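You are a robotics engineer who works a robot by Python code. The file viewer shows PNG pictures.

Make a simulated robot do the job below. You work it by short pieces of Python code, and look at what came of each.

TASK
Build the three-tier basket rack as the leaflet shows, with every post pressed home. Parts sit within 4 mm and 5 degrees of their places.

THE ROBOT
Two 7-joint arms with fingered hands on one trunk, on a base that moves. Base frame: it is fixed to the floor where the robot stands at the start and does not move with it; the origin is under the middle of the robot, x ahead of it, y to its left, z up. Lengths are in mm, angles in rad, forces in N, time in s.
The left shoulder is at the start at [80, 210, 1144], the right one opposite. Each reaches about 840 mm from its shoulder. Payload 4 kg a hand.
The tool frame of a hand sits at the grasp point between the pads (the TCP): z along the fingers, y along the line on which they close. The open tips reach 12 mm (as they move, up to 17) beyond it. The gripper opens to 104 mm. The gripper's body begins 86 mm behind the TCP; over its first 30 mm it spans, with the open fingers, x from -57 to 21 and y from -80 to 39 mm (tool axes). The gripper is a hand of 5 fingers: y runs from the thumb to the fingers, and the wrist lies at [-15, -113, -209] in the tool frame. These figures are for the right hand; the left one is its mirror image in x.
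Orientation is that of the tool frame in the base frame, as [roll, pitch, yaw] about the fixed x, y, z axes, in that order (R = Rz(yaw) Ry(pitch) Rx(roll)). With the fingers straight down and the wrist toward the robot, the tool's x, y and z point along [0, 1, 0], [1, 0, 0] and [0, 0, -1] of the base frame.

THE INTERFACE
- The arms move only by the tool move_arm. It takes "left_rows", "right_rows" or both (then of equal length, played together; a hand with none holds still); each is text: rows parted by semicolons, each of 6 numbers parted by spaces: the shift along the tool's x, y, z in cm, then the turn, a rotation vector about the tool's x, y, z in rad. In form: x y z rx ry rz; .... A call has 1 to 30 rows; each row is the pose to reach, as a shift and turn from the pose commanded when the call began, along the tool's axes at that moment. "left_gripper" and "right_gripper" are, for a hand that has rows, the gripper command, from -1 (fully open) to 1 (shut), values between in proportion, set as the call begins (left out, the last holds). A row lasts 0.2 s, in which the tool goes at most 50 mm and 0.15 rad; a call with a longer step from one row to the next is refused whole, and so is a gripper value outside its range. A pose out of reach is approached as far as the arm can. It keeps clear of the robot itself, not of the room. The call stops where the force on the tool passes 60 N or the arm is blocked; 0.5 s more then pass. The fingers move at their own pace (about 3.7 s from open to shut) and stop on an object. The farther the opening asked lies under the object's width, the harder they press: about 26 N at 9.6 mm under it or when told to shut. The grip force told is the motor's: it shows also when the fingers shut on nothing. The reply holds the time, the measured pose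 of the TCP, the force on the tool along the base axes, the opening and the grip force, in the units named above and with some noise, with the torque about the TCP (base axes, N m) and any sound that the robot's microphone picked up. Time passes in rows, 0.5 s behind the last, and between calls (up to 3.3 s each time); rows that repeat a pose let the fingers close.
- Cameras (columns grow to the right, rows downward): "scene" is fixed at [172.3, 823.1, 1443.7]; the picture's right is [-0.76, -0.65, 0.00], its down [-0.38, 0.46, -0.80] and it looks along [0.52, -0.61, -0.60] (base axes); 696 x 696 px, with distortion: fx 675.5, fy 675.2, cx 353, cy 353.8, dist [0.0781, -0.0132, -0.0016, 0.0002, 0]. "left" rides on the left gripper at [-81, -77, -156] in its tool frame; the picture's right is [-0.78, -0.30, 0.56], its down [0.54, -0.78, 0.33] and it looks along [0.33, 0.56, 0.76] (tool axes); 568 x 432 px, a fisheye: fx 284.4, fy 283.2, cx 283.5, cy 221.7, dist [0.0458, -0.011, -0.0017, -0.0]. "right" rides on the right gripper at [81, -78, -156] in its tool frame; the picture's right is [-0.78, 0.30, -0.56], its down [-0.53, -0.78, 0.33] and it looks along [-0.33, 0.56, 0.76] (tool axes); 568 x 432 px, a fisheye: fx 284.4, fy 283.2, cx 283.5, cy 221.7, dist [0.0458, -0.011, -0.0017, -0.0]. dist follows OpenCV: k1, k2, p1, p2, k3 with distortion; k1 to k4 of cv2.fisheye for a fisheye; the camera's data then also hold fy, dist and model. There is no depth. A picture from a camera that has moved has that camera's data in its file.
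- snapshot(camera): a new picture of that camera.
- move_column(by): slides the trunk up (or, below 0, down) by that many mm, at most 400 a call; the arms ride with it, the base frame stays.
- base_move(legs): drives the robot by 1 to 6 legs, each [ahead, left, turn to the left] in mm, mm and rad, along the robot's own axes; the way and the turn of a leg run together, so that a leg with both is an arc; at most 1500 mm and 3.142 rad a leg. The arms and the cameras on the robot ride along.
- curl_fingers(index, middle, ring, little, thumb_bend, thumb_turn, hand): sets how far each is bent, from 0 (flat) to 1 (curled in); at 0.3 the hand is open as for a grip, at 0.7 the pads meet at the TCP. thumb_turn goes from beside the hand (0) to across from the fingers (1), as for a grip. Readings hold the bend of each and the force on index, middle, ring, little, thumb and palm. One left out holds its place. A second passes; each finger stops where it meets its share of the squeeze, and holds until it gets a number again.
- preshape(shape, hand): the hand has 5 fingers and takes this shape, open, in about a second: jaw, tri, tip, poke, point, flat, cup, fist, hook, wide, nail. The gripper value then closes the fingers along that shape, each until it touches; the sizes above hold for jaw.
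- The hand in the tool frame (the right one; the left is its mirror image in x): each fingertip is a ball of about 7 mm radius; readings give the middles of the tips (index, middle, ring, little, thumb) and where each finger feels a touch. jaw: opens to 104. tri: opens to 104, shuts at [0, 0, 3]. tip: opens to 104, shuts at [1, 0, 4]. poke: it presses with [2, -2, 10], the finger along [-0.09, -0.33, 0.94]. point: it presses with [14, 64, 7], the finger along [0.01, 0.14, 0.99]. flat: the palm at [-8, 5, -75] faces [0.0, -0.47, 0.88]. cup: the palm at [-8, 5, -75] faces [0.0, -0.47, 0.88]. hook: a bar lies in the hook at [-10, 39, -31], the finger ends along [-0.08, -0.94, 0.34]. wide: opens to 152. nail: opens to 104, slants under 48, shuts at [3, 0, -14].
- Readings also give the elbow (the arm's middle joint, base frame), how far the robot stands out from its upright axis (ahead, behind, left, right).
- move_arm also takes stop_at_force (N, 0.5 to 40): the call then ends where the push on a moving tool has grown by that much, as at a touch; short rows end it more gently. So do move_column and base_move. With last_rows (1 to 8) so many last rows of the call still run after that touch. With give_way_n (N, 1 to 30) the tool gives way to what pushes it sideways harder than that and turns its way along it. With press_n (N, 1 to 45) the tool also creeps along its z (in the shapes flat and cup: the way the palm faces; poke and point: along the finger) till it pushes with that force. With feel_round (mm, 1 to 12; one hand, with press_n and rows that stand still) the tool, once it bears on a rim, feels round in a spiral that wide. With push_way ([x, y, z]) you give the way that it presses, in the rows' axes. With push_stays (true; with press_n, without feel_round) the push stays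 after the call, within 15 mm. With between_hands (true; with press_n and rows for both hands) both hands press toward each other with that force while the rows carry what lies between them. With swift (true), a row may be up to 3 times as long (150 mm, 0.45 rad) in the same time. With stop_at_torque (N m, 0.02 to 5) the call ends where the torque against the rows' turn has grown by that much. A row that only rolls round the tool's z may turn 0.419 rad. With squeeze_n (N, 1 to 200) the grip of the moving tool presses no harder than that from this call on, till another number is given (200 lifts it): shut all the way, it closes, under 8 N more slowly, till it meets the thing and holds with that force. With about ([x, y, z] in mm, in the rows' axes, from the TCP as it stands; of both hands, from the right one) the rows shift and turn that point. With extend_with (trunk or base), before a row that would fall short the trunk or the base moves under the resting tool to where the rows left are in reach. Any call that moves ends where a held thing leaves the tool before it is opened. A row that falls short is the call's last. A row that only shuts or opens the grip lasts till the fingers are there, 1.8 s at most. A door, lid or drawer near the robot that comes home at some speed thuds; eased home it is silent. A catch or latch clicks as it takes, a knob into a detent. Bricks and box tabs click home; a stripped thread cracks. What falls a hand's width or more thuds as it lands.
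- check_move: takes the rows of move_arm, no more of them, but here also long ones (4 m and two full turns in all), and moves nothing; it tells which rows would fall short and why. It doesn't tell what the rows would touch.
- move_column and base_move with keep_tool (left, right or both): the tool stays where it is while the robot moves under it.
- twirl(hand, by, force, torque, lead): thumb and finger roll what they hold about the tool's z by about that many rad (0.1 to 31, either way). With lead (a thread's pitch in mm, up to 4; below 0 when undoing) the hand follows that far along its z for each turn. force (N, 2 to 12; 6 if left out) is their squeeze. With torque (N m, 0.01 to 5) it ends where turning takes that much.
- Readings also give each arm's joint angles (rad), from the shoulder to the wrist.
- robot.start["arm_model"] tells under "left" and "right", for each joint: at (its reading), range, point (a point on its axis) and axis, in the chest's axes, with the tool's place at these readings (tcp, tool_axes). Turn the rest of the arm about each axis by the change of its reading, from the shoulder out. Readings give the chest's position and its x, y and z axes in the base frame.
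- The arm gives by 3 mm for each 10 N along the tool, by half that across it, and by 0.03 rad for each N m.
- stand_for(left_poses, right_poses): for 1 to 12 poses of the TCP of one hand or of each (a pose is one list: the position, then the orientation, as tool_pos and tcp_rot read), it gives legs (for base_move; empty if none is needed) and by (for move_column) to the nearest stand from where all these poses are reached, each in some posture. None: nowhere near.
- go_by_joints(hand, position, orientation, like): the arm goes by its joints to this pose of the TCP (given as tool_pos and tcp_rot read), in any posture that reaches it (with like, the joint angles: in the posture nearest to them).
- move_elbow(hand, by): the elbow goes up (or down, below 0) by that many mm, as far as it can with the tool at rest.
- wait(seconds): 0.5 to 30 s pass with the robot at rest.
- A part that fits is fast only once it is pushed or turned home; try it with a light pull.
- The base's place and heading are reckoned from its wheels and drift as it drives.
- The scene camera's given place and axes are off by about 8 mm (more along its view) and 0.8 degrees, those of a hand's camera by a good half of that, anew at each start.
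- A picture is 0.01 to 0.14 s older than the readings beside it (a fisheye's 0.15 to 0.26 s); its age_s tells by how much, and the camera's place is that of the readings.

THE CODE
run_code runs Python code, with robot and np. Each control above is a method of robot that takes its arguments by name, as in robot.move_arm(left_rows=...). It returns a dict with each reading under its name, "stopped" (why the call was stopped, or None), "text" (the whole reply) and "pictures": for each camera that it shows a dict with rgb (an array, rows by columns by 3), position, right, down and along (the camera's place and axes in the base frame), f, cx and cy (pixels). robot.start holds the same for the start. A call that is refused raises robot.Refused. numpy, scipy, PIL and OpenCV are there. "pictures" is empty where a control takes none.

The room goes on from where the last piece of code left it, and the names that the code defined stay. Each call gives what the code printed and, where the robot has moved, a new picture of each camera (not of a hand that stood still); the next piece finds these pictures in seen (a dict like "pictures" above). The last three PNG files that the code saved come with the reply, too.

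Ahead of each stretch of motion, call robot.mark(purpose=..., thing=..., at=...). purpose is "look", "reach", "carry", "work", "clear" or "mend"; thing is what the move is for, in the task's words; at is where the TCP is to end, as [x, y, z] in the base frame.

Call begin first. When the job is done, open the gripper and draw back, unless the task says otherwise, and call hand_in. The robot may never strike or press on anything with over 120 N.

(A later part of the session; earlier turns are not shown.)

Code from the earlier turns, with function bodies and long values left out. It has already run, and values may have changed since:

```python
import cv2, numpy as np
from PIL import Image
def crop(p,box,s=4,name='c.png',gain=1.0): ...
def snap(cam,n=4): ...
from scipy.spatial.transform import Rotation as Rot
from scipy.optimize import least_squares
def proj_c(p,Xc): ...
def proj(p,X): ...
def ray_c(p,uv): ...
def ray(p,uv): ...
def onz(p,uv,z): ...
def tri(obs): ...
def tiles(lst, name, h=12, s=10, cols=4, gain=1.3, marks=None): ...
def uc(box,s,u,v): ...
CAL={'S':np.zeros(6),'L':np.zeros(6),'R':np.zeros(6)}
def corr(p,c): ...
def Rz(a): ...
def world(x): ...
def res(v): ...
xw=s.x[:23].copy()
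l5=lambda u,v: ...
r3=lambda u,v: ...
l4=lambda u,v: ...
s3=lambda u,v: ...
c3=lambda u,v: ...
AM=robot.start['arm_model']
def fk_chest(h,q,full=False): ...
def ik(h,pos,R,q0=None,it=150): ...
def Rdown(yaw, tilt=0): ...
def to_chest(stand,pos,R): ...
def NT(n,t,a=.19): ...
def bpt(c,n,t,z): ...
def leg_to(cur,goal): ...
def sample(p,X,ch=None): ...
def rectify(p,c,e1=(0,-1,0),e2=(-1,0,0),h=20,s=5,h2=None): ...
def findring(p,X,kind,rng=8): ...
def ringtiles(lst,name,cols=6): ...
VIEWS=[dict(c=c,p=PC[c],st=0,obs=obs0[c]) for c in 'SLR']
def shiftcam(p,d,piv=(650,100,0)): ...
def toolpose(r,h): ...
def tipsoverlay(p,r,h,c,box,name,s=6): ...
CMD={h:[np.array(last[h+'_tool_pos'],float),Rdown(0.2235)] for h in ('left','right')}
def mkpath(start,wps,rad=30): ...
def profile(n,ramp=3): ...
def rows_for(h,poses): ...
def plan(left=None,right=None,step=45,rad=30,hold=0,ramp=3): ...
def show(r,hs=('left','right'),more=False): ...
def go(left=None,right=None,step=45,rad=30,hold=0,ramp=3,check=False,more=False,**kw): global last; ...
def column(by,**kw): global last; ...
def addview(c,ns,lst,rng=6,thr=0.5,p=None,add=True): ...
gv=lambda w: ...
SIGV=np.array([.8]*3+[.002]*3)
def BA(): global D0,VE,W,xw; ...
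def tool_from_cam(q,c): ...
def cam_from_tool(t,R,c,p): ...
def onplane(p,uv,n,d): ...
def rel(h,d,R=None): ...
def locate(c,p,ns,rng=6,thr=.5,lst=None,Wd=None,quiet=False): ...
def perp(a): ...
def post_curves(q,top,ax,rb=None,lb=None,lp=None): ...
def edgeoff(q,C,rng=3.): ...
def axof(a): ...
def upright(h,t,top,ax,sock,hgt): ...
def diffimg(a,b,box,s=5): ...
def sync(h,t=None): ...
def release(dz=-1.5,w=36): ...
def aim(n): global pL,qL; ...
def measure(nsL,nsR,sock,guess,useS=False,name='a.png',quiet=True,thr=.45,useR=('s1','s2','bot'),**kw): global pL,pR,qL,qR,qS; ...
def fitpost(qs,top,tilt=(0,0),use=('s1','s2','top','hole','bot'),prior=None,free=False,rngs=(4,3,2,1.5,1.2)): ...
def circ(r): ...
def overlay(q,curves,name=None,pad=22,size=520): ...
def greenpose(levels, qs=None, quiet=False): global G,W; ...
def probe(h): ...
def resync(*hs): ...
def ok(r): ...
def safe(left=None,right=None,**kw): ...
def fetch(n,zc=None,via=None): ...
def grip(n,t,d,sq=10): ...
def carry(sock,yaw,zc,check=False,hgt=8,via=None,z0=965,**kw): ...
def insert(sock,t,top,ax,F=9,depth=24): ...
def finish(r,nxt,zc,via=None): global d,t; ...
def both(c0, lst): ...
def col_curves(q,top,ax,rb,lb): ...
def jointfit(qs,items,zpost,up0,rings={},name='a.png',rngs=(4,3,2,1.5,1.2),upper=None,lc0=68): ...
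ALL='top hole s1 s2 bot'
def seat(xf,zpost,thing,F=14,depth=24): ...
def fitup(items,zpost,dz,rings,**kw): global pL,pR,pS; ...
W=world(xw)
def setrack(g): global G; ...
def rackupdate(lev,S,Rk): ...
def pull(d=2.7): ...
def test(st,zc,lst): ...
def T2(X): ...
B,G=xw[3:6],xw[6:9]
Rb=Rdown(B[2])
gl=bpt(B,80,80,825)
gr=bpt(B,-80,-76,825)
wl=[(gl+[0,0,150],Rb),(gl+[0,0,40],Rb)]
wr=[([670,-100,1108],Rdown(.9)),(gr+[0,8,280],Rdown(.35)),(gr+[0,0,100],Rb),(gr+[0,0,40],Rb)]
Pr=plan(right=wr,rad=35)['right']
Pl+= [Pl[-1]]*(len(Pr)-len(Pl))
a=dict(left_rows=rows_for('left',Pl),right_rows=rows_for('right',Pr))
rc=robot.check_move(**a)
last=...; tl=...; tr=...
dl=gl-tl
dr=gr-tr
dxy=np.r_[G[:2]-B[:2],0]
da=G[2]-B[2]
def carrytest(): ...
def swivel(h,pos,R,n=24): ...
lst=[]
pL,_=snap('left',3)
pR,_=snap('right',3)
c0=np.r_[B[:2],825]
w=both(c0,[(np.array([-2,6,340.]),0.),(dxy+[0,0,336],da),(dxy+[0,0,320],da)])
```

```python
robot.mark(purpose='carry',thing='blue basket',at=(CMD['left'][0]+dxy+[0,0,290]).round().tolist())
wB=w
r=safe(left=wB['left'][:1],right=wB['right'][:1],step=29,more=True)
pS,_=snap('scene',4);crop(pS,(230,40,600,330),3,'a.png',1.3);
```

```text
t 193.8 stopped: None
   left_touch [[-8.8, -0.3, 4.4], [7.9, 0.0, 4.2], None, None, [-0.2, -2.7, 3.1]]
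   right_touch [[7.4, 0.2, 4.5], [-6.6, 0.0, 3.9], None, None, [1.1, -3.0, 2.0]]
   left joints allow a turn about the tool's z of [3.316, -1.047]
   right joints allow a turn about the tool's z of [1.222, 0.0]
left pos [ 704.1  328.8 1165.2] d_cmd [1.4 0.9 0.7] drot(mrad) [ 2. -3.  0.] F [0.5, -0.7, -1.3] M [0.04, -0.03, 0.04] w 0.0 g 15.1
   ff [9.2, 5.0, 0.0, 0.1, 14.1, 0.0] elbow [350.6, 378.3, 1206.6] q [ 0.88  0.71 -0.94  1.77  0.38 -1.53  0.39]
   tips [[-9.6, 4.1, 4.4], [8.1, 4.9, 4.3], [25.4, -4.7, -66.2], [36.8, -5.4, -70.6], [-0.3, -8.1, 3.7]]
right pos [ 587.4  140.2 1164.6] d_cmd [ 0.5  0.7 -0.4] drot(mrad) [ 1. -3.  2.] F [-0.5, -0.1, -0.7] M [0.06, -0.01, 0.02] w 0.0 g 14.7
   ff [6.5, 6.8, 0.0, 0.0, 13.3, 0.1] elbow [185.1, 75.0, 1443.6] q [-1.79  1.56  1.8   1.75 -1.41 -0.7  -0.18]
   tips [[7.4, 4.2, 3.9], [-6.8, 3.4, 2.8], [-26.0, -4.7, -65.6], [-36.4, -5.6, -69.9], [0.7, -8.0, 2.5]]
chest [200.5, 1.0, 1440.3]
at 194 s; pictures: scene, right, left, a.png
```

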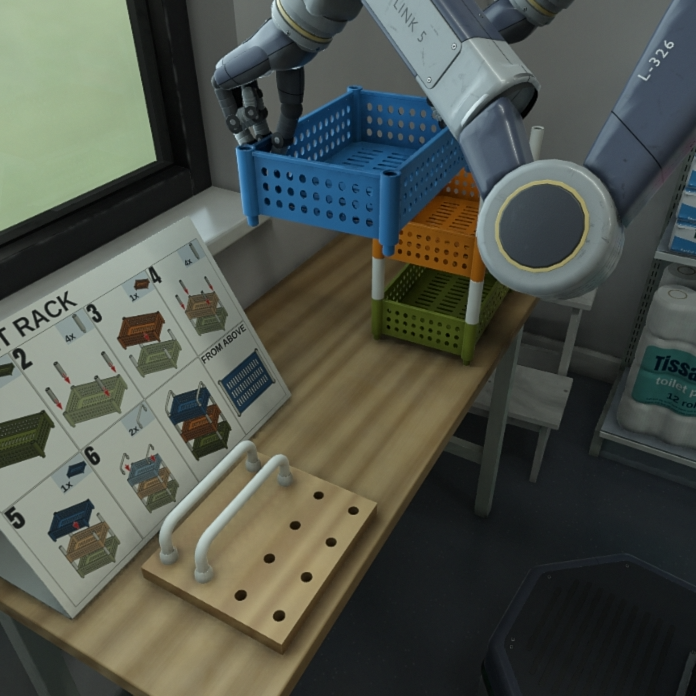

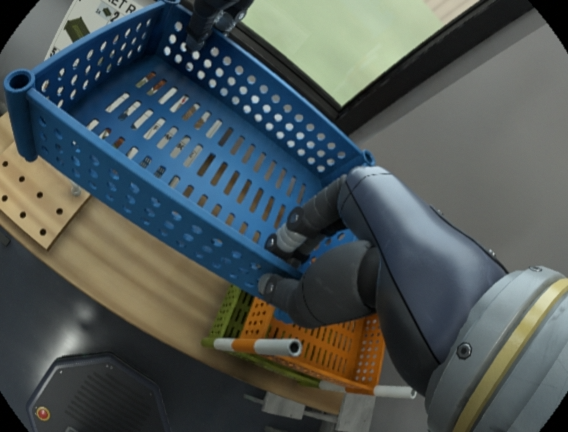

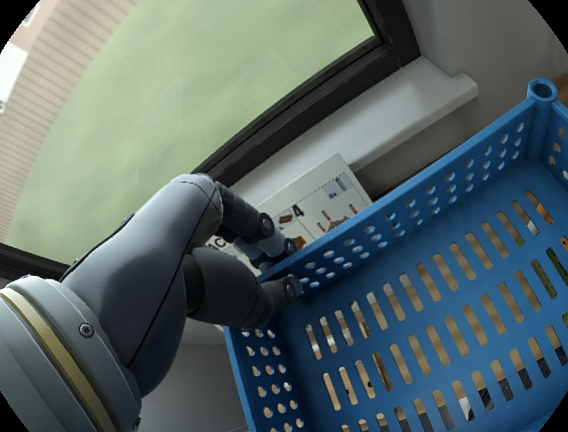

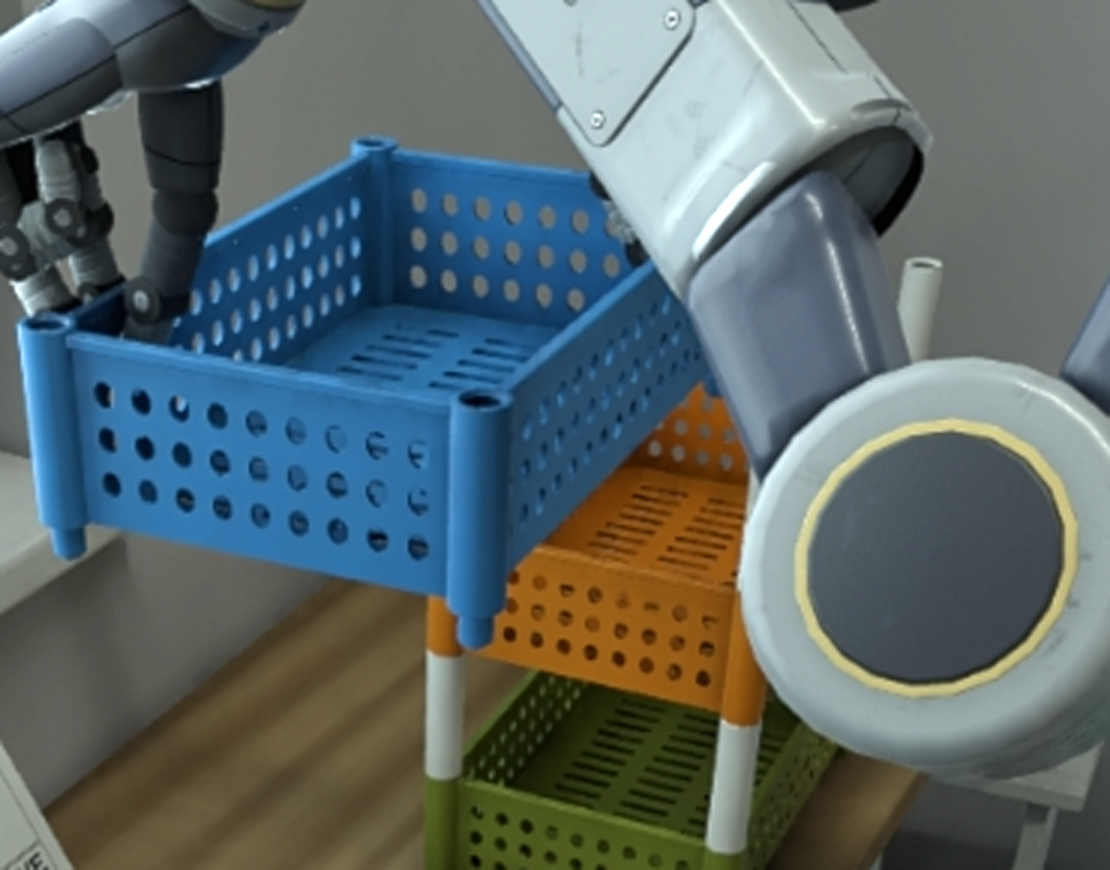

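```python
resync('left','right')
r=safe(left=wB['left'][1:],right=wB['right'][1:],step=29,rad=15,more=True)
pS,_=snap('scene',4);crop(pS,(340,20,580,260),4,'a.png',1.3);
```

```text
t 197.4 stopped: None
   left_touch [[-8.6, 0.6, 4.1], [8.1, 0.3, 2.9], None, None, [-0.2, -2.7, 3.2]]
   right_touch [[7.5, -0.4, 3.7], [-10.9, -0.1, 4.1], None, None, [0.1, -2.7, 3.6]]
   left joints allow a turn about the tool's z of [2.443, -0.873]
   right joints allow a turn about the tool's z of [0.873, -1.92]
left pos [ 762.3   28.1 1143.8] d_cmd [-1.1 -0.3 -0.7] drot(mrad) [-4. -0. -2.] F [-0.8, -1.8, -0.1] M [0.03, -0.03, 0.06] w 0.0 g 15.2
   ff [8.5, 5.0, 0.0, 0.0, 14.4, 0.0] elbow [474.3, 233.6, 1236.6] q [-0.08  0.87 -0.84  1.35  0.08 -1.59  0.99]
   tips [[-9.6, 4.1, 4.4], [7.8, 3.4, 4.9], [25.4, -4.7, -66.2], [36.8, -5.4, -70.6], [-0.3, -8.1, 3.7]]
right pos [ 645.8 -159.3 1144.6] d_cmd [ 0.5 -0.7 -0.4] drot(mrad) [-0. -3. -1.] F [-0.2, 1.3, -1.5] M [0.0, -0.02, 0.03] w 0.0 g 15.0
   ff [6.3, 7.1, 0.0, 0.0, 12.5, 0.0] elbow [391.3, 61.1, 1331.1] q [-1.06  1.19  1.77  2.14 -0.52 -1.42 -1.28]
   tips [[7.4, 4.2, 3.9], [-11.0, 3.9, 3.4], [-24.7, -5.2, -66.1], [-37.2, -6.1, -70.0], [-0.3, -8.9, 3.2]]
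chest [201.5, 0.5, 1439.2]
at 197 s; pictures: scene, right, left, a.png
```

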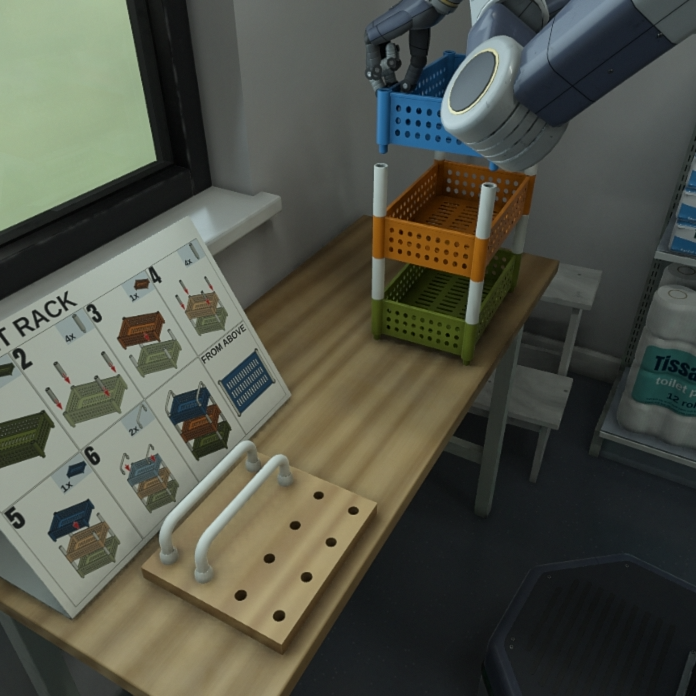

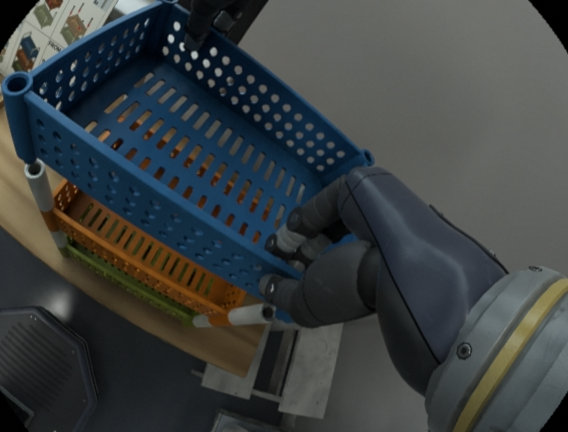

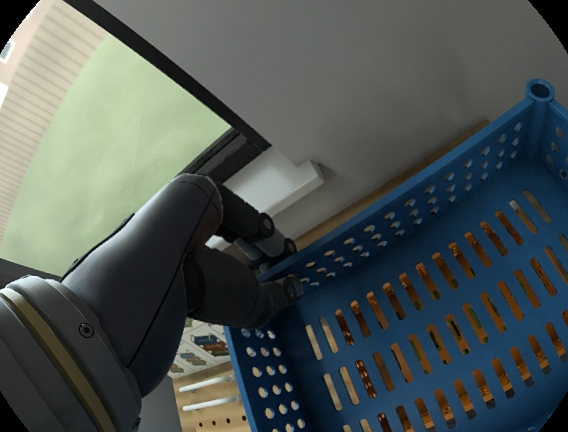

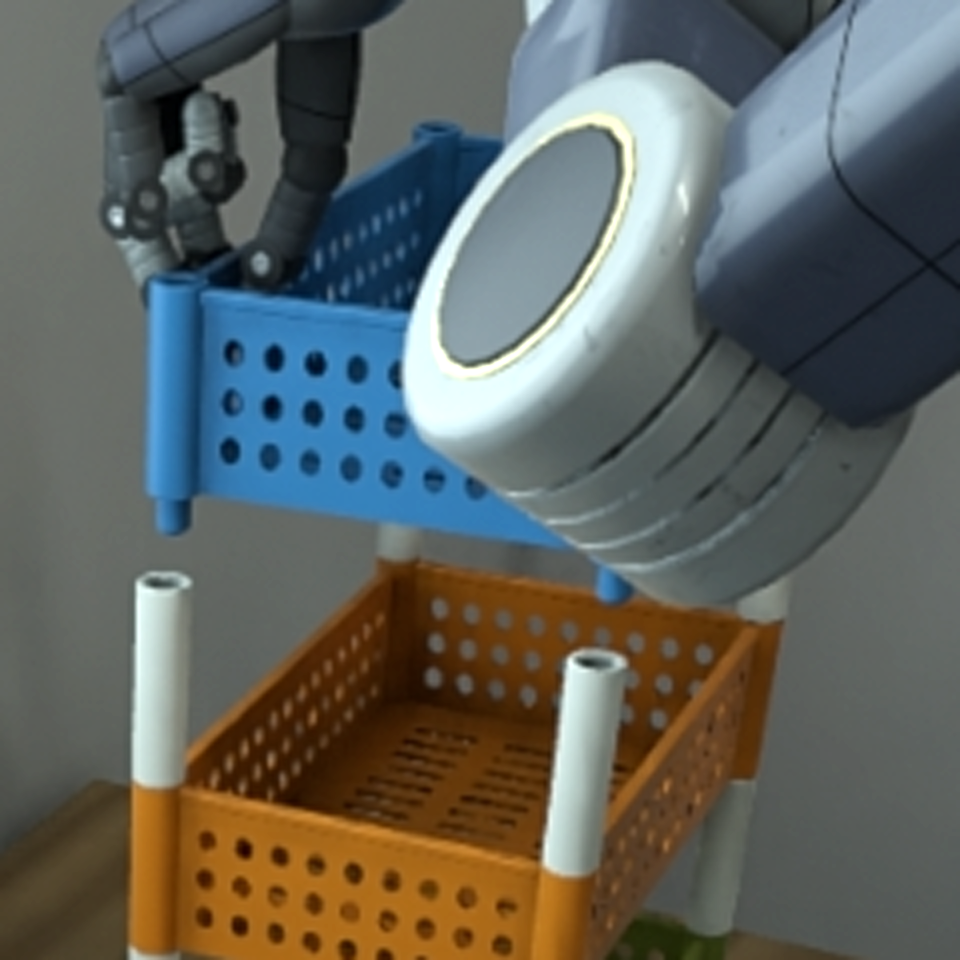

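```python
itB=[('L','u','FR','top hole'),
     ('R','u','NL',ALL),('R','p','NL',ALL),('R','p','NR',ALL),
     ('S','u','FL','s1 s2 bot g1 g2 tip'),('S','u','NL','g1 g2 tip'),('S','u','FR','top'),('S','p','FL',ALL),('S','p','NL',ALL),('S','p','NR','bot'),('S','p','FR','bot')]
xf,out=fitup(itB,xw[2]+220,16,{},rngs=(5,4,3,2,1.5,1.2))
```

```text
rack [-0.5   1.06  7.76] upper [ 704.54  -68.77 1160.76] tilt [24.33 20.78] dyaw 4.4 col 69.8 cams [[0.1, 1.0, -0.1, -0.5, 0.2, 0.9], [-0.0, 0.1, 1.5, 1.1, -0.7, 0.1], [-0.0, 0.2, 0.1, -1.3, -0.1, 0.1]]
FL peg tip - post top [-1.82 -1.73 18.62]
FR peg tip - post top [-0.84 -1.37 11.47]
NL peg tip - post top [-1.63 -2.43 20.89]
NR peg tip - post top [-0.64 -2.08 13.74]
at 197 s; pictures: a.png
```

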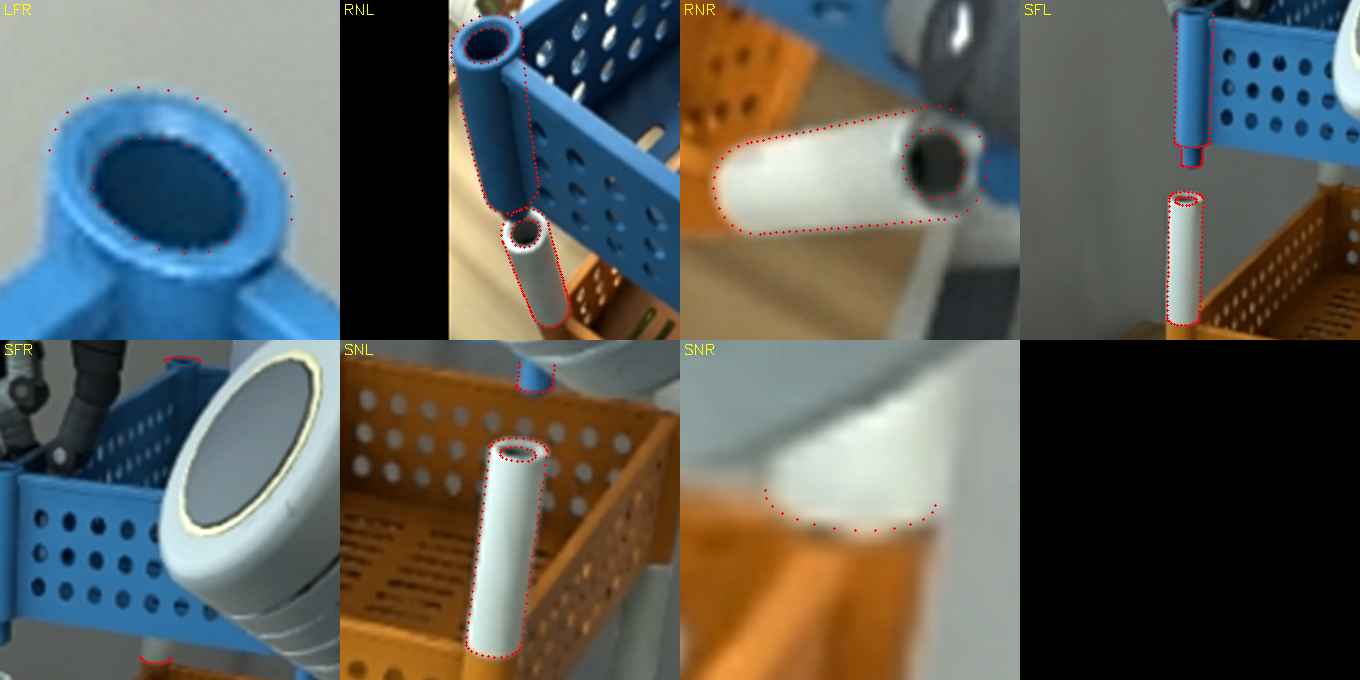

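```python
xf[2]-=0.002
r=seat(xf,xw[2]+220,'blue basket',F=20,depth=28)
setrack(xf[:3])
pS,_=snap('scene',4);pR,_=snap('right',3);crop(pS,(340,50,580,290),4,'a.png',1.3);crop(pR,(0,60,330,350),3,'b.png',1.7);
```

```text
t 200.3 stopped: None
   left_touch [[-9.8, -0.2, 4.2], [9.4, -0.7, 3.4], None, None, [0.3, -2.4, 2.7]]
   right_touch [[8.6, -1.0, 3.5], [-9.5, -0.9, 2.7], None, None, [-0.8, -4.1, 3.0]]
   left joints allow a turn about the tool's z of [2.269, -1.047]
   right joints allow a turn about the tool's z of [0.698, -1.92]
left pos [ 764.4   30.3 1111.7] d_cmd [ 0.7 -1.5  7.5] drot(mrad) [-5. -8.  3.] F [-0.6, 0.1, 13.6] M [0.03, 0.01, 0.07] w 0.0 g 14.9
   ff [10.8, 5.5, 0.0, 0.1, 16.6, 0.0] elbow [460.6, 237.8, 1219.5] q [-0.04  0.78 -0.86  1.33  0.03 -1.47  1.01]
   tips [[-9.7, 4.1, 4.0], [8.1, 5.6, 3.6], [25.4, -4.7, -66.2], [36.8, -5.4, -70.6], [-0.3, -8.1, 3.7]]
right pos [ 645.4 -156.4 1114. ] d_cmd [ 0.7 -1.7  8.1] drot(mrad) [  2. -12.  -4.] F [-0.7, -1.2, 17.1] M [-0.04, 0.03, -0.02] w 0.3 g 14.6
   ff [9.2, 7.9, 0.1, 0.1, 17.2, 0.0] elbow [367.4, 63.8, 1319.0] q [-1.14  1.13  1.89  2.1  -0.4  -1.28 -1.29]
   tips [[8.4, 3.4, 3.2], [-9.3, 4.8, 2.9], [-24.7, -5.2, -66.1], [-37.2, -6.1, -70.0], [-0.8, -9.7, 2.5]]
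chest [197.8, 1.2, 1441.0]
at 200 s; pictures: scene, right, left, a.png, b.png
```

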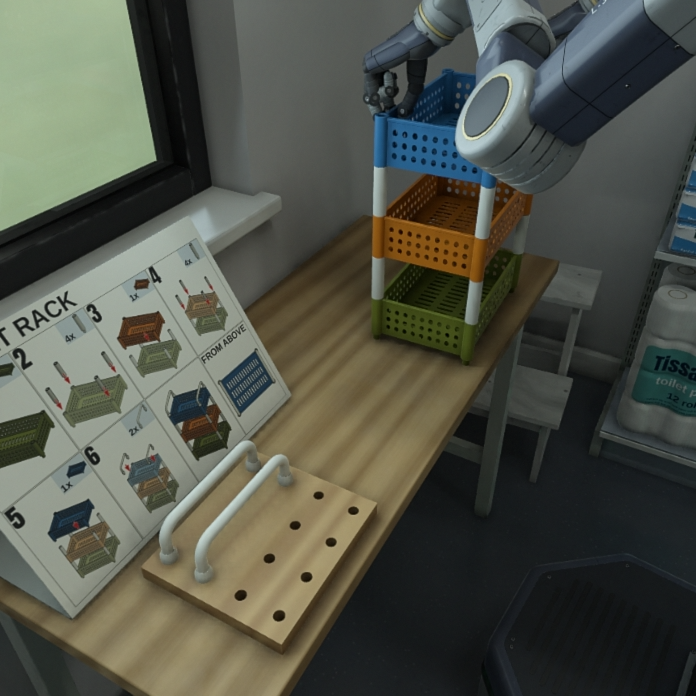

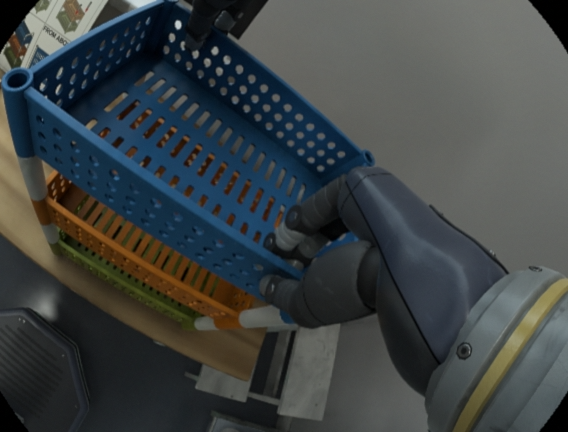

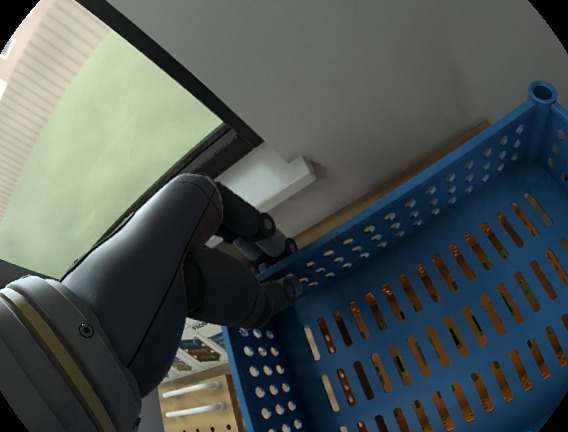

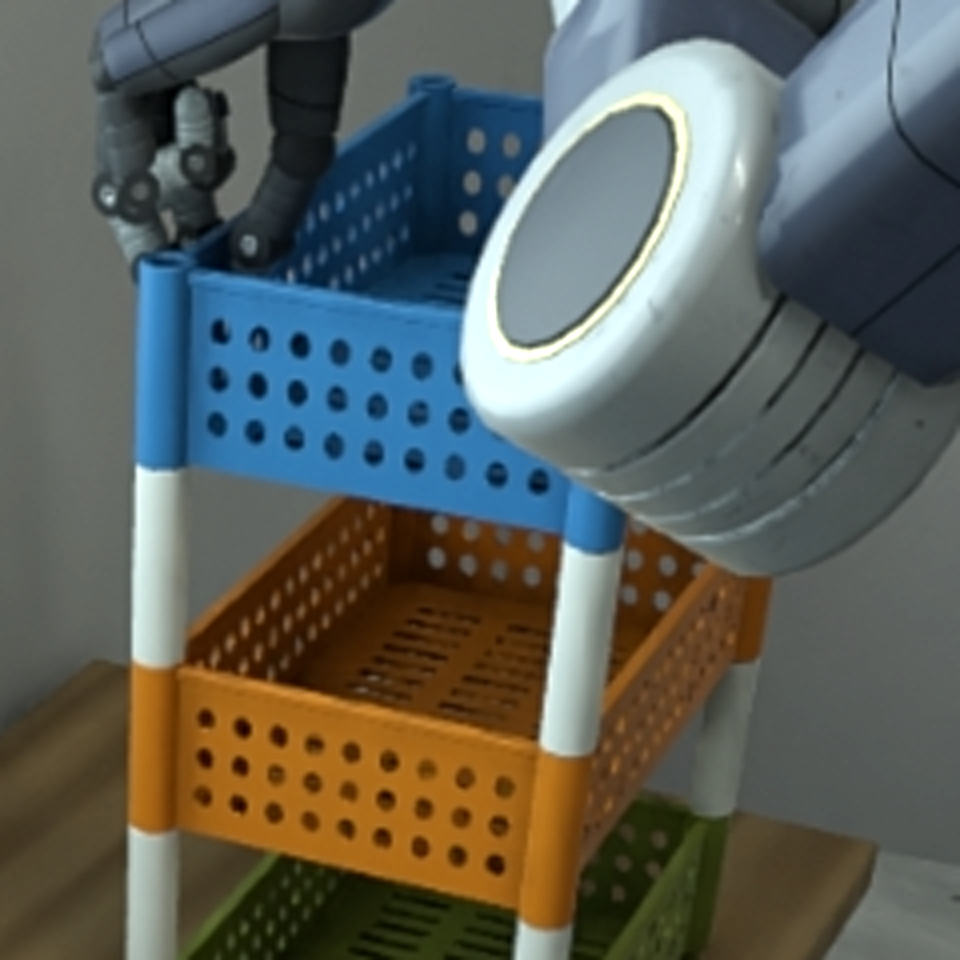

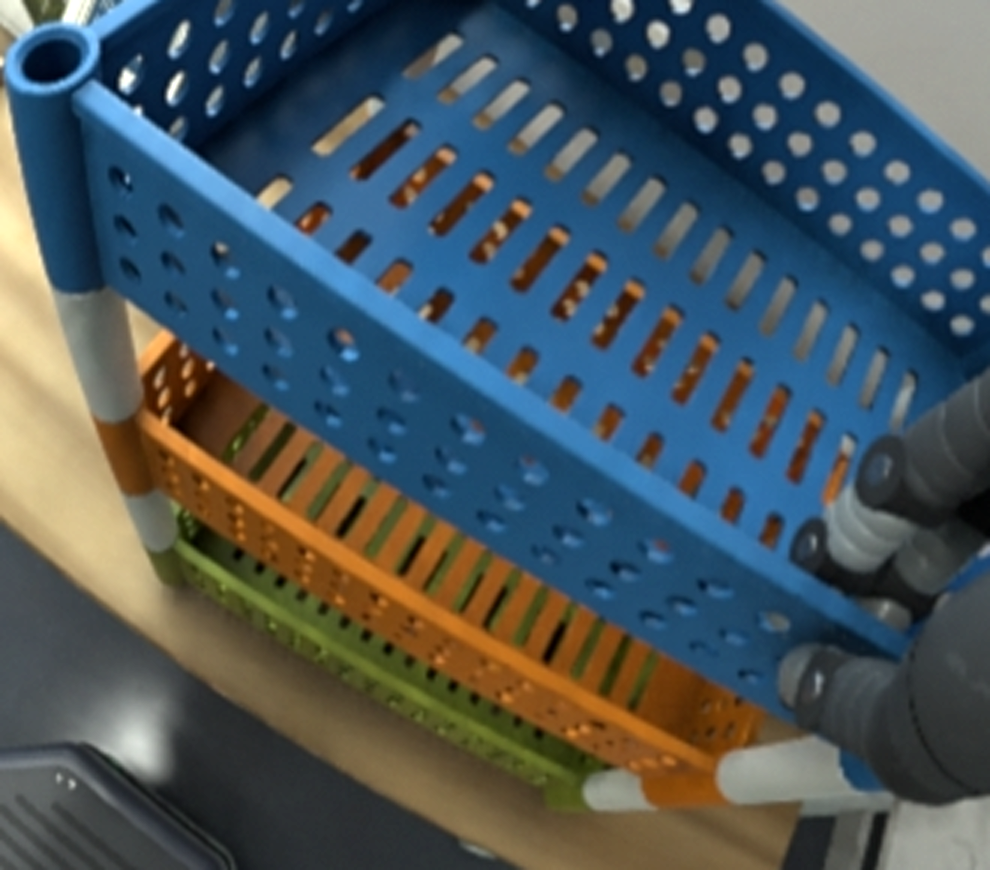

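```python
robot.mark(purpose='clear',thing='blue basket',at=(CMD['left'][0]+[0,0,80]).round().tolist())
r=go(left=[rel('left',[0,0,7])],right=[rel('right',[0,0,7])],left_gripper=gv(28),right_gripper=gv(28),hold=3)
assert r['left_width']>15 and r['right_width']>15
resync('left','right')
HA=xw[14];RP=Rdown(HA)
HB=[np.r_[xw[12:14]+NT(n,80.3,HA),830.5] for n in (100.3,150.4)];print(HB)
pl,pr=CMD['left'][0],CMD['right'][0];h=HB[0]+[0,0,30]
robot.mark(purpose='reach',thing='handle',at=(HB[0]+[0,0,3]).round().tolist())
r=safe(left=[([pl[0],pl[1],1190],CMD['left'][1]),([700,240,1160],RP),([h[0],h[1],910],RP),(h,RP)],
       right=[([pr[0],pr[1],1190],CMD['right'][1]),([734,-429,1185],Rdown(1.25))],rad=40)
pL,_=snap('left',3);pS,_=snap('scene',5);pR,_=snap('right',4);crop(pL,(200,80,568,400),3,'a.png',1.2);crop(pS,(350,55,570,370),3.4,'b.png',1.4);
```

```text
t 202.3 stopped: None
   left_mean force [-0.01, -0.23, 0.46]
   right_mean force [-0.22, 0.14, 0.36]
   left joints allow a turn about the tool's z of [2.443, -1.047]
   right joints allow a turn about the tool's z of [0.698, -1.92]
left pos [ 764.    32.6 1110.6] d_cmd [0.3 0.8 0.1] drot(mrad) [-1.  2.  0.] F [1.3, -0.4, 0.2] M [-0.01, 0.03, 0.04] w 28.8 g 0.0
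   ff [0.0, 0.1, 0.0, 0.0, 0.0, 0.0] elbow [455.1, 241.1, 1218.9] q [-0.04  0.78 -0.86  1.34  0.04 -1.48  1.  ]
right pos [ 644.2 -153.9 1112.5] d_cmd [-0.5  0.8  0.1] drot(mrad) [ 1.  1. -2.] F [-0.2, 0.3, -0.3] M [0.0, 0.0, -0.01] w 27.3 g 0.0
   ff [0.0, 0.1, 0.1, 0.0, 0.0, 0.0] elbow [365.3, 63.5, 1319.7] q [-1.15  1.13  1.89  2.11 -0.41 -1.28 -1.28]
chest [202.4, 0.0, 1440.7]
[array([611.04, 497.93, 830.5 ]), array([660.19, 507.66, 830.5 ])]
t 206.6 stopped: None
   left joints allow a turn about the tool's z of [0.873, -2.094]
   right joints allow a turn about the tool's z of [4.363, -0.698]
left pos [610.3 499.2 860.6] d_cmd [-0.7  1.3  0.1] drot(mrad) [-3.  2.  6.] F [-0.2, -0.2, -0.6] M [-0.02, 0.02, 0.0] w 28.8 g 0.1
   ff [0.0, 0.0, 0.1, 0.0, 0.0, 0.0] elbow [270.9, 308.7, 1153.6] q [ 1.19  0.36 -0.68  0.93  0.72 -0.7  -0.8 ]
right pos [ 734.1 -428.8 1187.1] d_cmd [0.1 0.2 2.1] drot(mrad) [-1.  2. -2.] F [1.2, 0.1, -0.3] M [0.03, 0.01, 0.03] w 27.3 g 0.1
   ff [0.0, 0.0, 0.1, 0.0, 0.0, 0.1] elbow [589.2, -266.0, 1425.3] q [ 0.37  1.52  1.66  0.82 -1.12 -1.92 -2.29]
chest [202.5, -0.4, 1440.4]
at 207 s; pictures: scene, right, left, a.png, b.png
```

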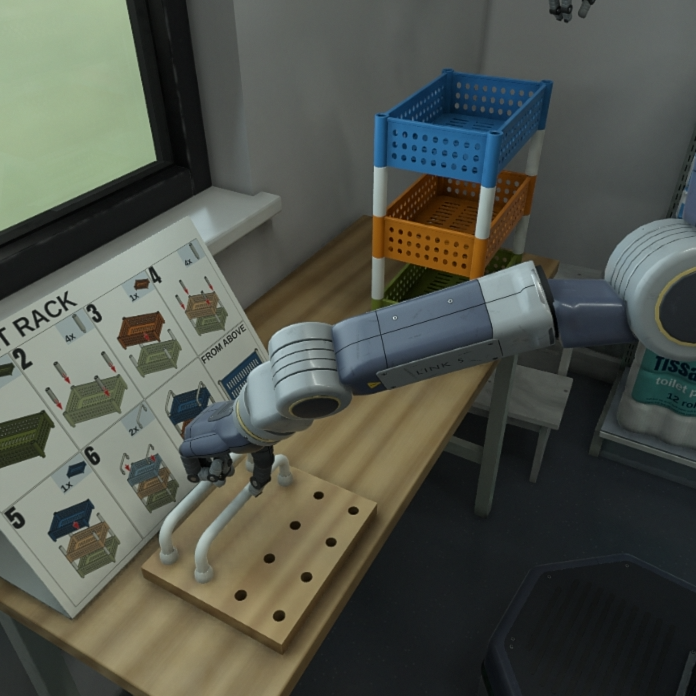

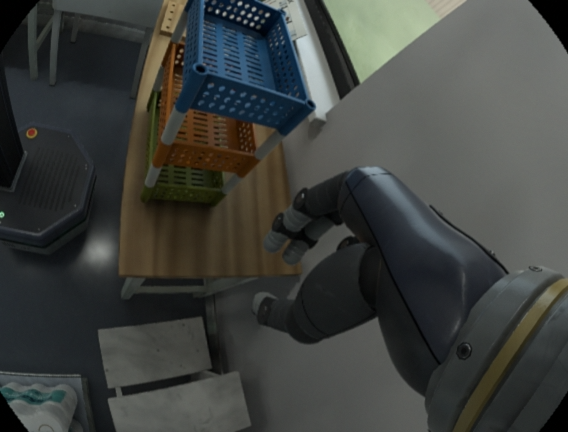

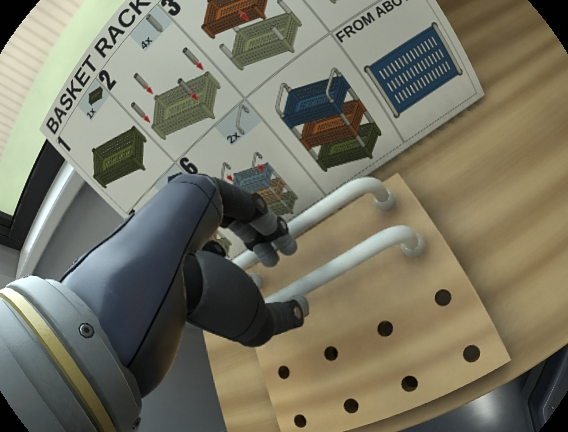

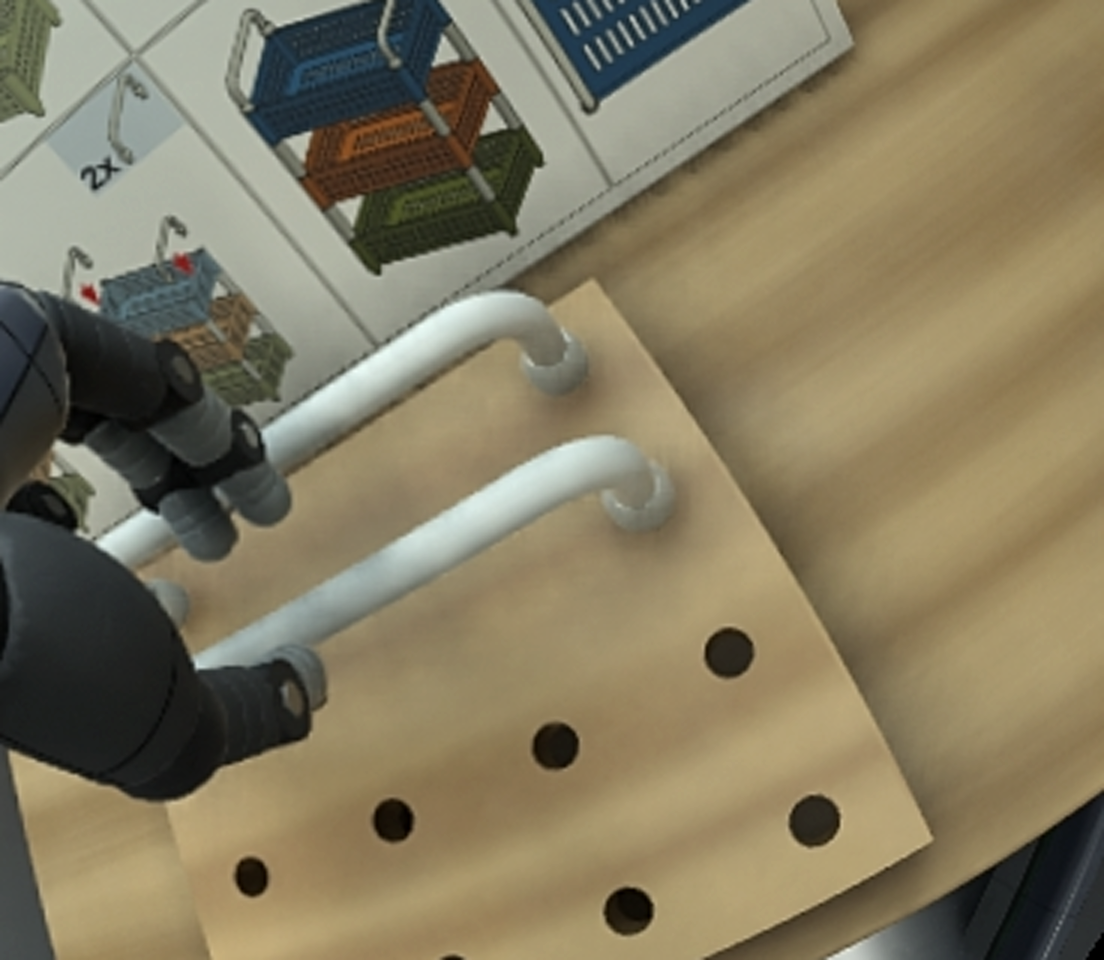

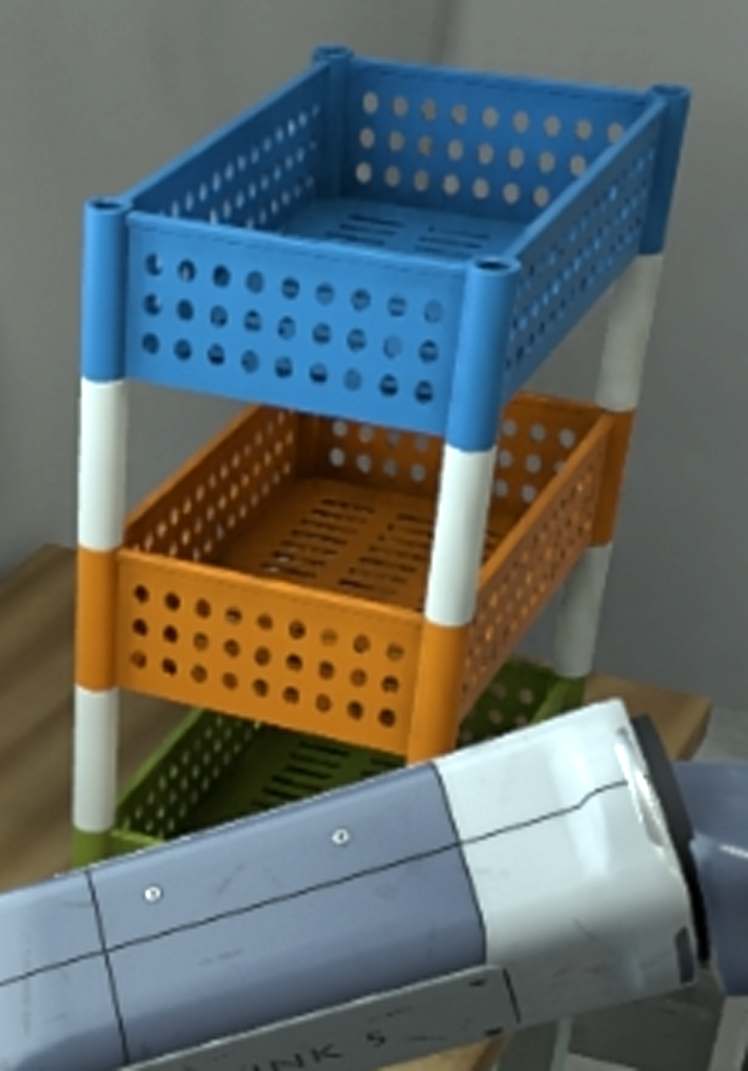

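```python
def boardloc(p):
    q=corr(p,CAL['L']);X=[];U=[]
    for n in ['pN0','pN1','pN2','pN3','pF0','pF1','pF2','pF3']:
        c=np.r_[W[n][:2],xw[17]-75.2];u=proj(q,c)[0]
        if not(12<u[0]<555 and 12<u[1]<420): continue
        t=rectify(q,c,h=12,s=4).astype(float)[:,:,0];m=t<(np.percentile(t,5)+np.percentile(t,70))/2
        if 90<m.sum()/16<190:
            j,i=np.argwhere(m).mean(0);X.append(c);U.append(proj(q,c+[-((j+.5)/4-12),-((i+.5)/4-12),0])[0])
    X=np.array(X);U=np.array(U)
    s=least_squares(lambda e:np.r_[e/SIGV/1.3,((proj(corr(q,e),X)-U)/.3).ravel()],np.zeros(6),x_scale=SIGV);print(len(X),(s.x*[1,1,1,1e3,1e3,1e3]).round(1),(s.fun[6:]*.3).round(1));return corr(q,s.x)
HD=np.array([7.,22.,54.,12.])  # bar radius, bend radius, height to collar bottom, collar height
def tube(q,C,r):
    T=np.gradient(C,axis=0);T/=np.linalg.norm(T,axis=1)[:,None];V=q['position']-C;N=np.cross(T,V);N/=np.linalg.norm(N,axis=1)[:,None];return C+r*N,C-r*N
def handle_curves(q,c,R,hd):
    # R columns: across, along the bar, up
    r,rb,H,hc=hd;out={};Wd=lambda y,z:c+np.outer(y,R[:,1])+np.outer(z,R[:,2])
    for nm,sg in (('+',1),('-',-1)):
        y=np.linspace(22,80-rb,10);out['b1'+nm],out['b2'+nm]=tube(q,Wd(sg*y,0*y),r)
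        an=np.linspace(0.1,1.47,7);y=np.r_[80-rb+rb*np.sin(an),[80]*4];z=np.r_[-rb+rb*np.cos(an),np.linspace(-rb-2,-(H-hc)+3,4)]
        out['e1'+nm],out['e2'+nm]=tube(q,Wd(sg*y,z),r)
        C=col_curves(q,Wd([sg*80],[-(H-hc)])[0],-R[:,2],9.9,hc)
        out['s1'+nm]=C['s1'][::6];out['s2'+nm]=C['s2'][::6]
        for k in ('bot','g1','g2','tip'): out[k+nm]=C[k]
    return out
def hR(x): return Rz(x[5])@Rot.from_rotvec([x[3],x[4],0]).as_matrix()
def fithandle(views,x0,sg=(6,6,6,.1,.15,.08),free=False,rngs=(5,4,3,2,1.5,1.2),prior=None,name='a.png',extra=None):
    x=np.r_[x0,HD];x00=x.copy();sg=np.r_[sg,np.array([1,5,3,3])*(1 if free else .01)]
    for rng in rngs:
        E=[]
        for q,use in views:
            C=handle_curves(q,x[:3],hR(x),x[6:]);E.append({k:edgeoff(q,C[k],rng) for k in use})
        def res(x):
            r=[]
            for (q,use),e in zip(views,E):
                C=handle_curves(q,x[:3],hR(x),x[6:])
                for k,(u,n,okk) in e.items(): r.append(((proj(q,C[k])-u)*n).sum(1)[okk]/.4)
            r=np.concatenate(r);r=np.sign(r)*np.sqrt(np.log1p(r*r))*.7
            return np.concatenate([r,(x-x00)/sg]+([prior(x)] if prior else []))
        s=least_squares(res,x,x_scale=sg,max_nfev=8);x=s.x
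    ims=[]
    for q,use in views:
        C=handle_curves(q,x[:3],hR(x),x[6:]);ims.append(overlay(q,[C[k] for k in use]+(extra or []),pad=8,size=min(640,1400//len(views))))
    Image.fromarray(np.hstack(ims)).save(name);return x
def U_(ends,ks='b1 b2 e1 e2 s1 s2 bot'): return [k+e for e in ends for k in ks.split()]
qL=boardloc(pL)
xh=fithandle([(qL,U_('-')),(VIEWS[0]['q'],U_('+-')),(VIEWS[7]['q'],U_('+-'))],np.r_[HB[0],0,0,HA],sg=(3,3,3,.01,.02,.01),free=True,rngs=(3,3,2,1.5,1.2))
print(xh[:3]-HB[0],xh[3:6]*1e3,xh[6:]);t,R=tool_from_cam(qL,'L');print('bar in tool',R.T@(xh[:3]-t))
```

```text
8 [-0.1 -0.9  1.1  2.4  0.1 -0.2] [-0.   0.1 -0.1  0.1 -0.  -0.  -0.  -0.1 -0.  -0.1  0.  -0.1  0.   0.   0.1 -0. ]
[ 0.51  0.04 -1.79] [ -0.3   11.62 193.53] [ 5.48 18.96 51.22 12.  ]
bar in tool [-1.01 -0.42 31.49]
at 207 s; pictures: a.png
```

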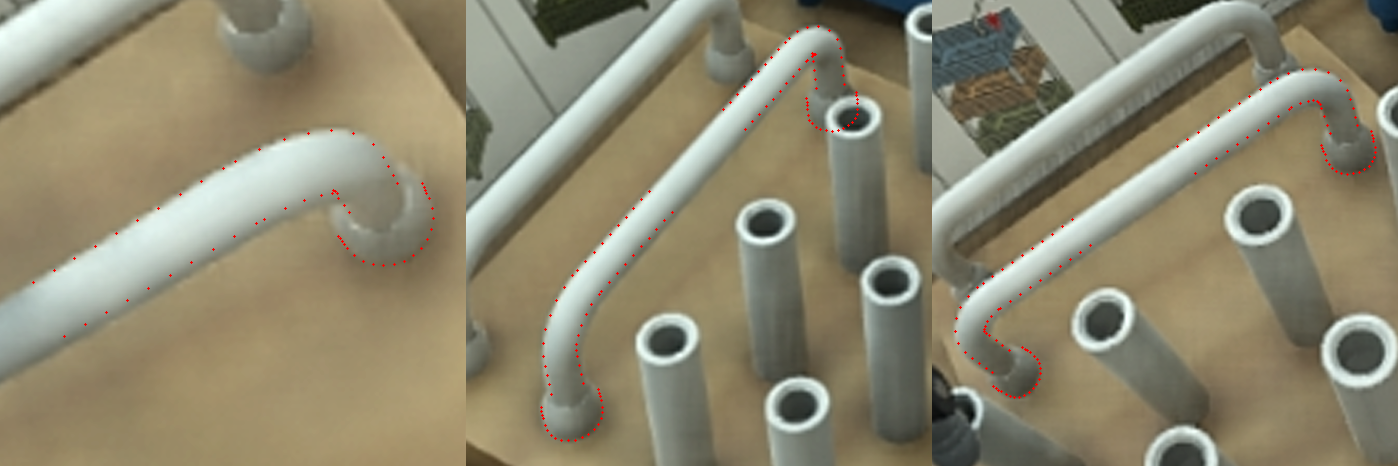

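```python
def chroma(q):
    im=q['rgb'].astype(float);f=np.clip(128+(im[:,:,0]-im[:,:,2])*2,0,255).astype(np.uint8);q=dict(q,rgb=np.dstack([f]*3));q.pop('spl',None);return q
xh=fithandle([(chroma(qL),U_('-')),(chroma(VIEWS[0]['q']),U_('+-')),(chroma(VIEWS[7]['q']),U_('+-'))],np.r_[HB[0]-[0,0,3],0,0,HA],sg=(3,3,3,.01,.02,.01),free=True,rngs=(4,3,3,2,1.5,1.2))
print(xh[:3]-HB[0],xh[3:6]*1e3,xh[6:]);print('bar in tool',R.T@(xh[:3]-t))
Image.fromarray(np.hstack([overlay(q,[v for k,v in handle_curves(q,xh[:3],hR(xh),xh[6:]).items() if k in U_(e)],pad=8,size=460) for q,e in ((qL,'-'),(VIEWS[0]['q'],'+-'),(VIEWS[7]['q'],'+-'))])).save('b.png')
```

```text
[-0.34  0.11 -2.12] [ -3.27  -3.84 193.18] [ 6.48 20.51 50.36 12.  ]
bar in tool [-0.78 -1.23 31.82]
at 207 s; pictures: a.png, b.png
```

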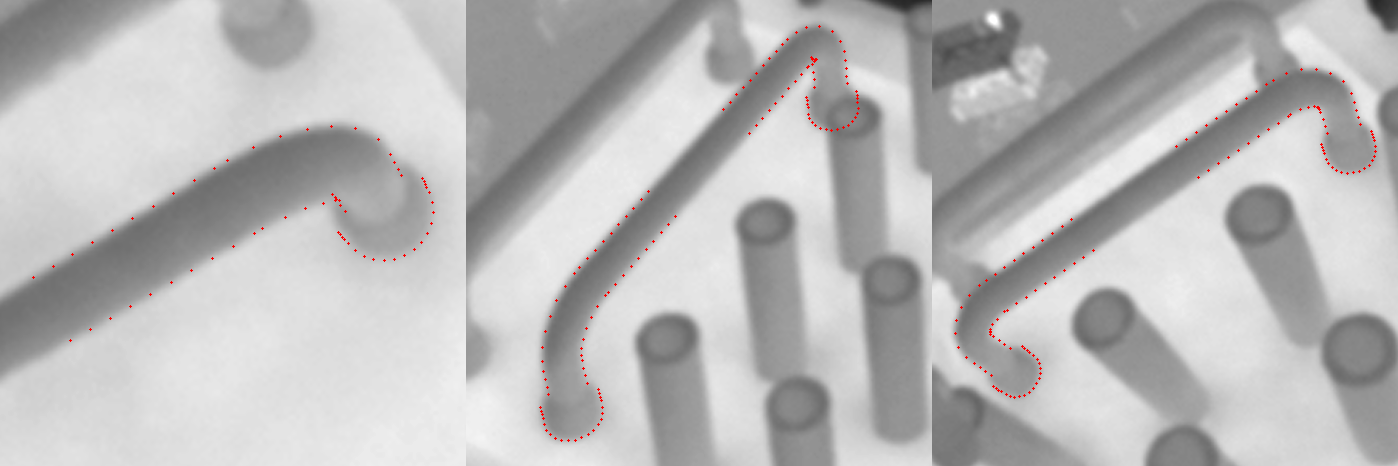

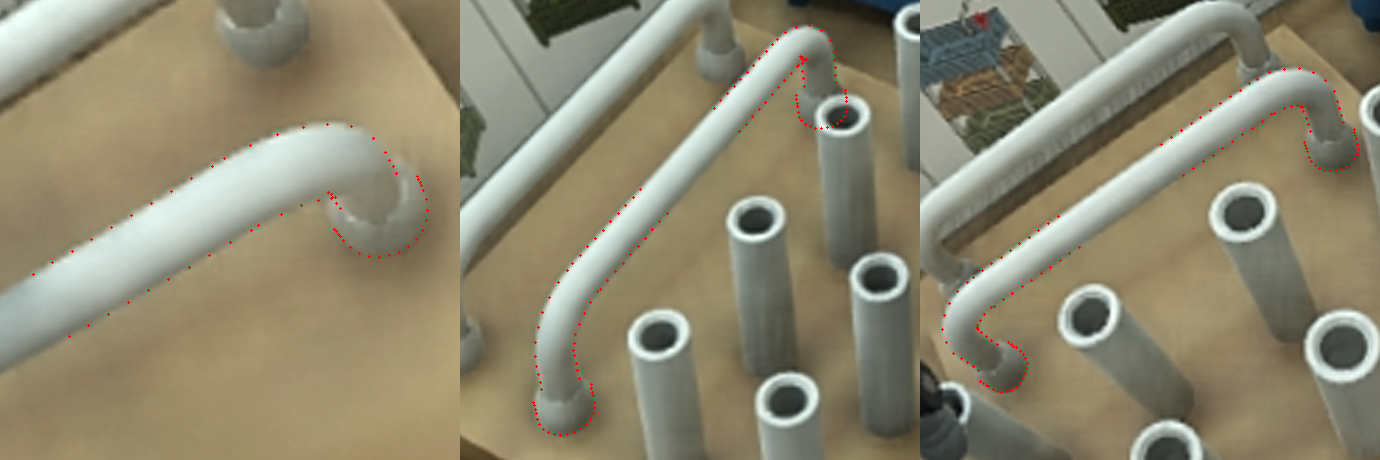

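```python
HD=np.array([6.5,20.5,50.7,12]);qS=dict(VIEWS[0]['q'],rgb=pS['rgb'])
def balls(q,t,R,r,h,bias):
    cs=[]
    for i in (0,1,4):
        X=t+R@(np.array(r[h+'_fingertips'][i])+bias);d=X-q['position'];d/=np.linalg.norm(d);e1=np.cross(d,[0,0,1]);e1/=np.linalg.norm(e1);e2=np.cross(d,e1);an=np.linspace(0,6.28,30)[:,None];cs.append(X+7*(np.cos(an)*e1+np.sin(an)*e2))
    return cs
Image.fromarray(np.vstack([np.hstack([overlay(q,balls(q,t,R,last,'left',b),pad=12,size=450) for b in (np.zeros(3),np.array([2.3,1.5,4]))]) for q in (qS,qL)])).save('a.png')
```

```text
at 207 s; pictures: a.png
```

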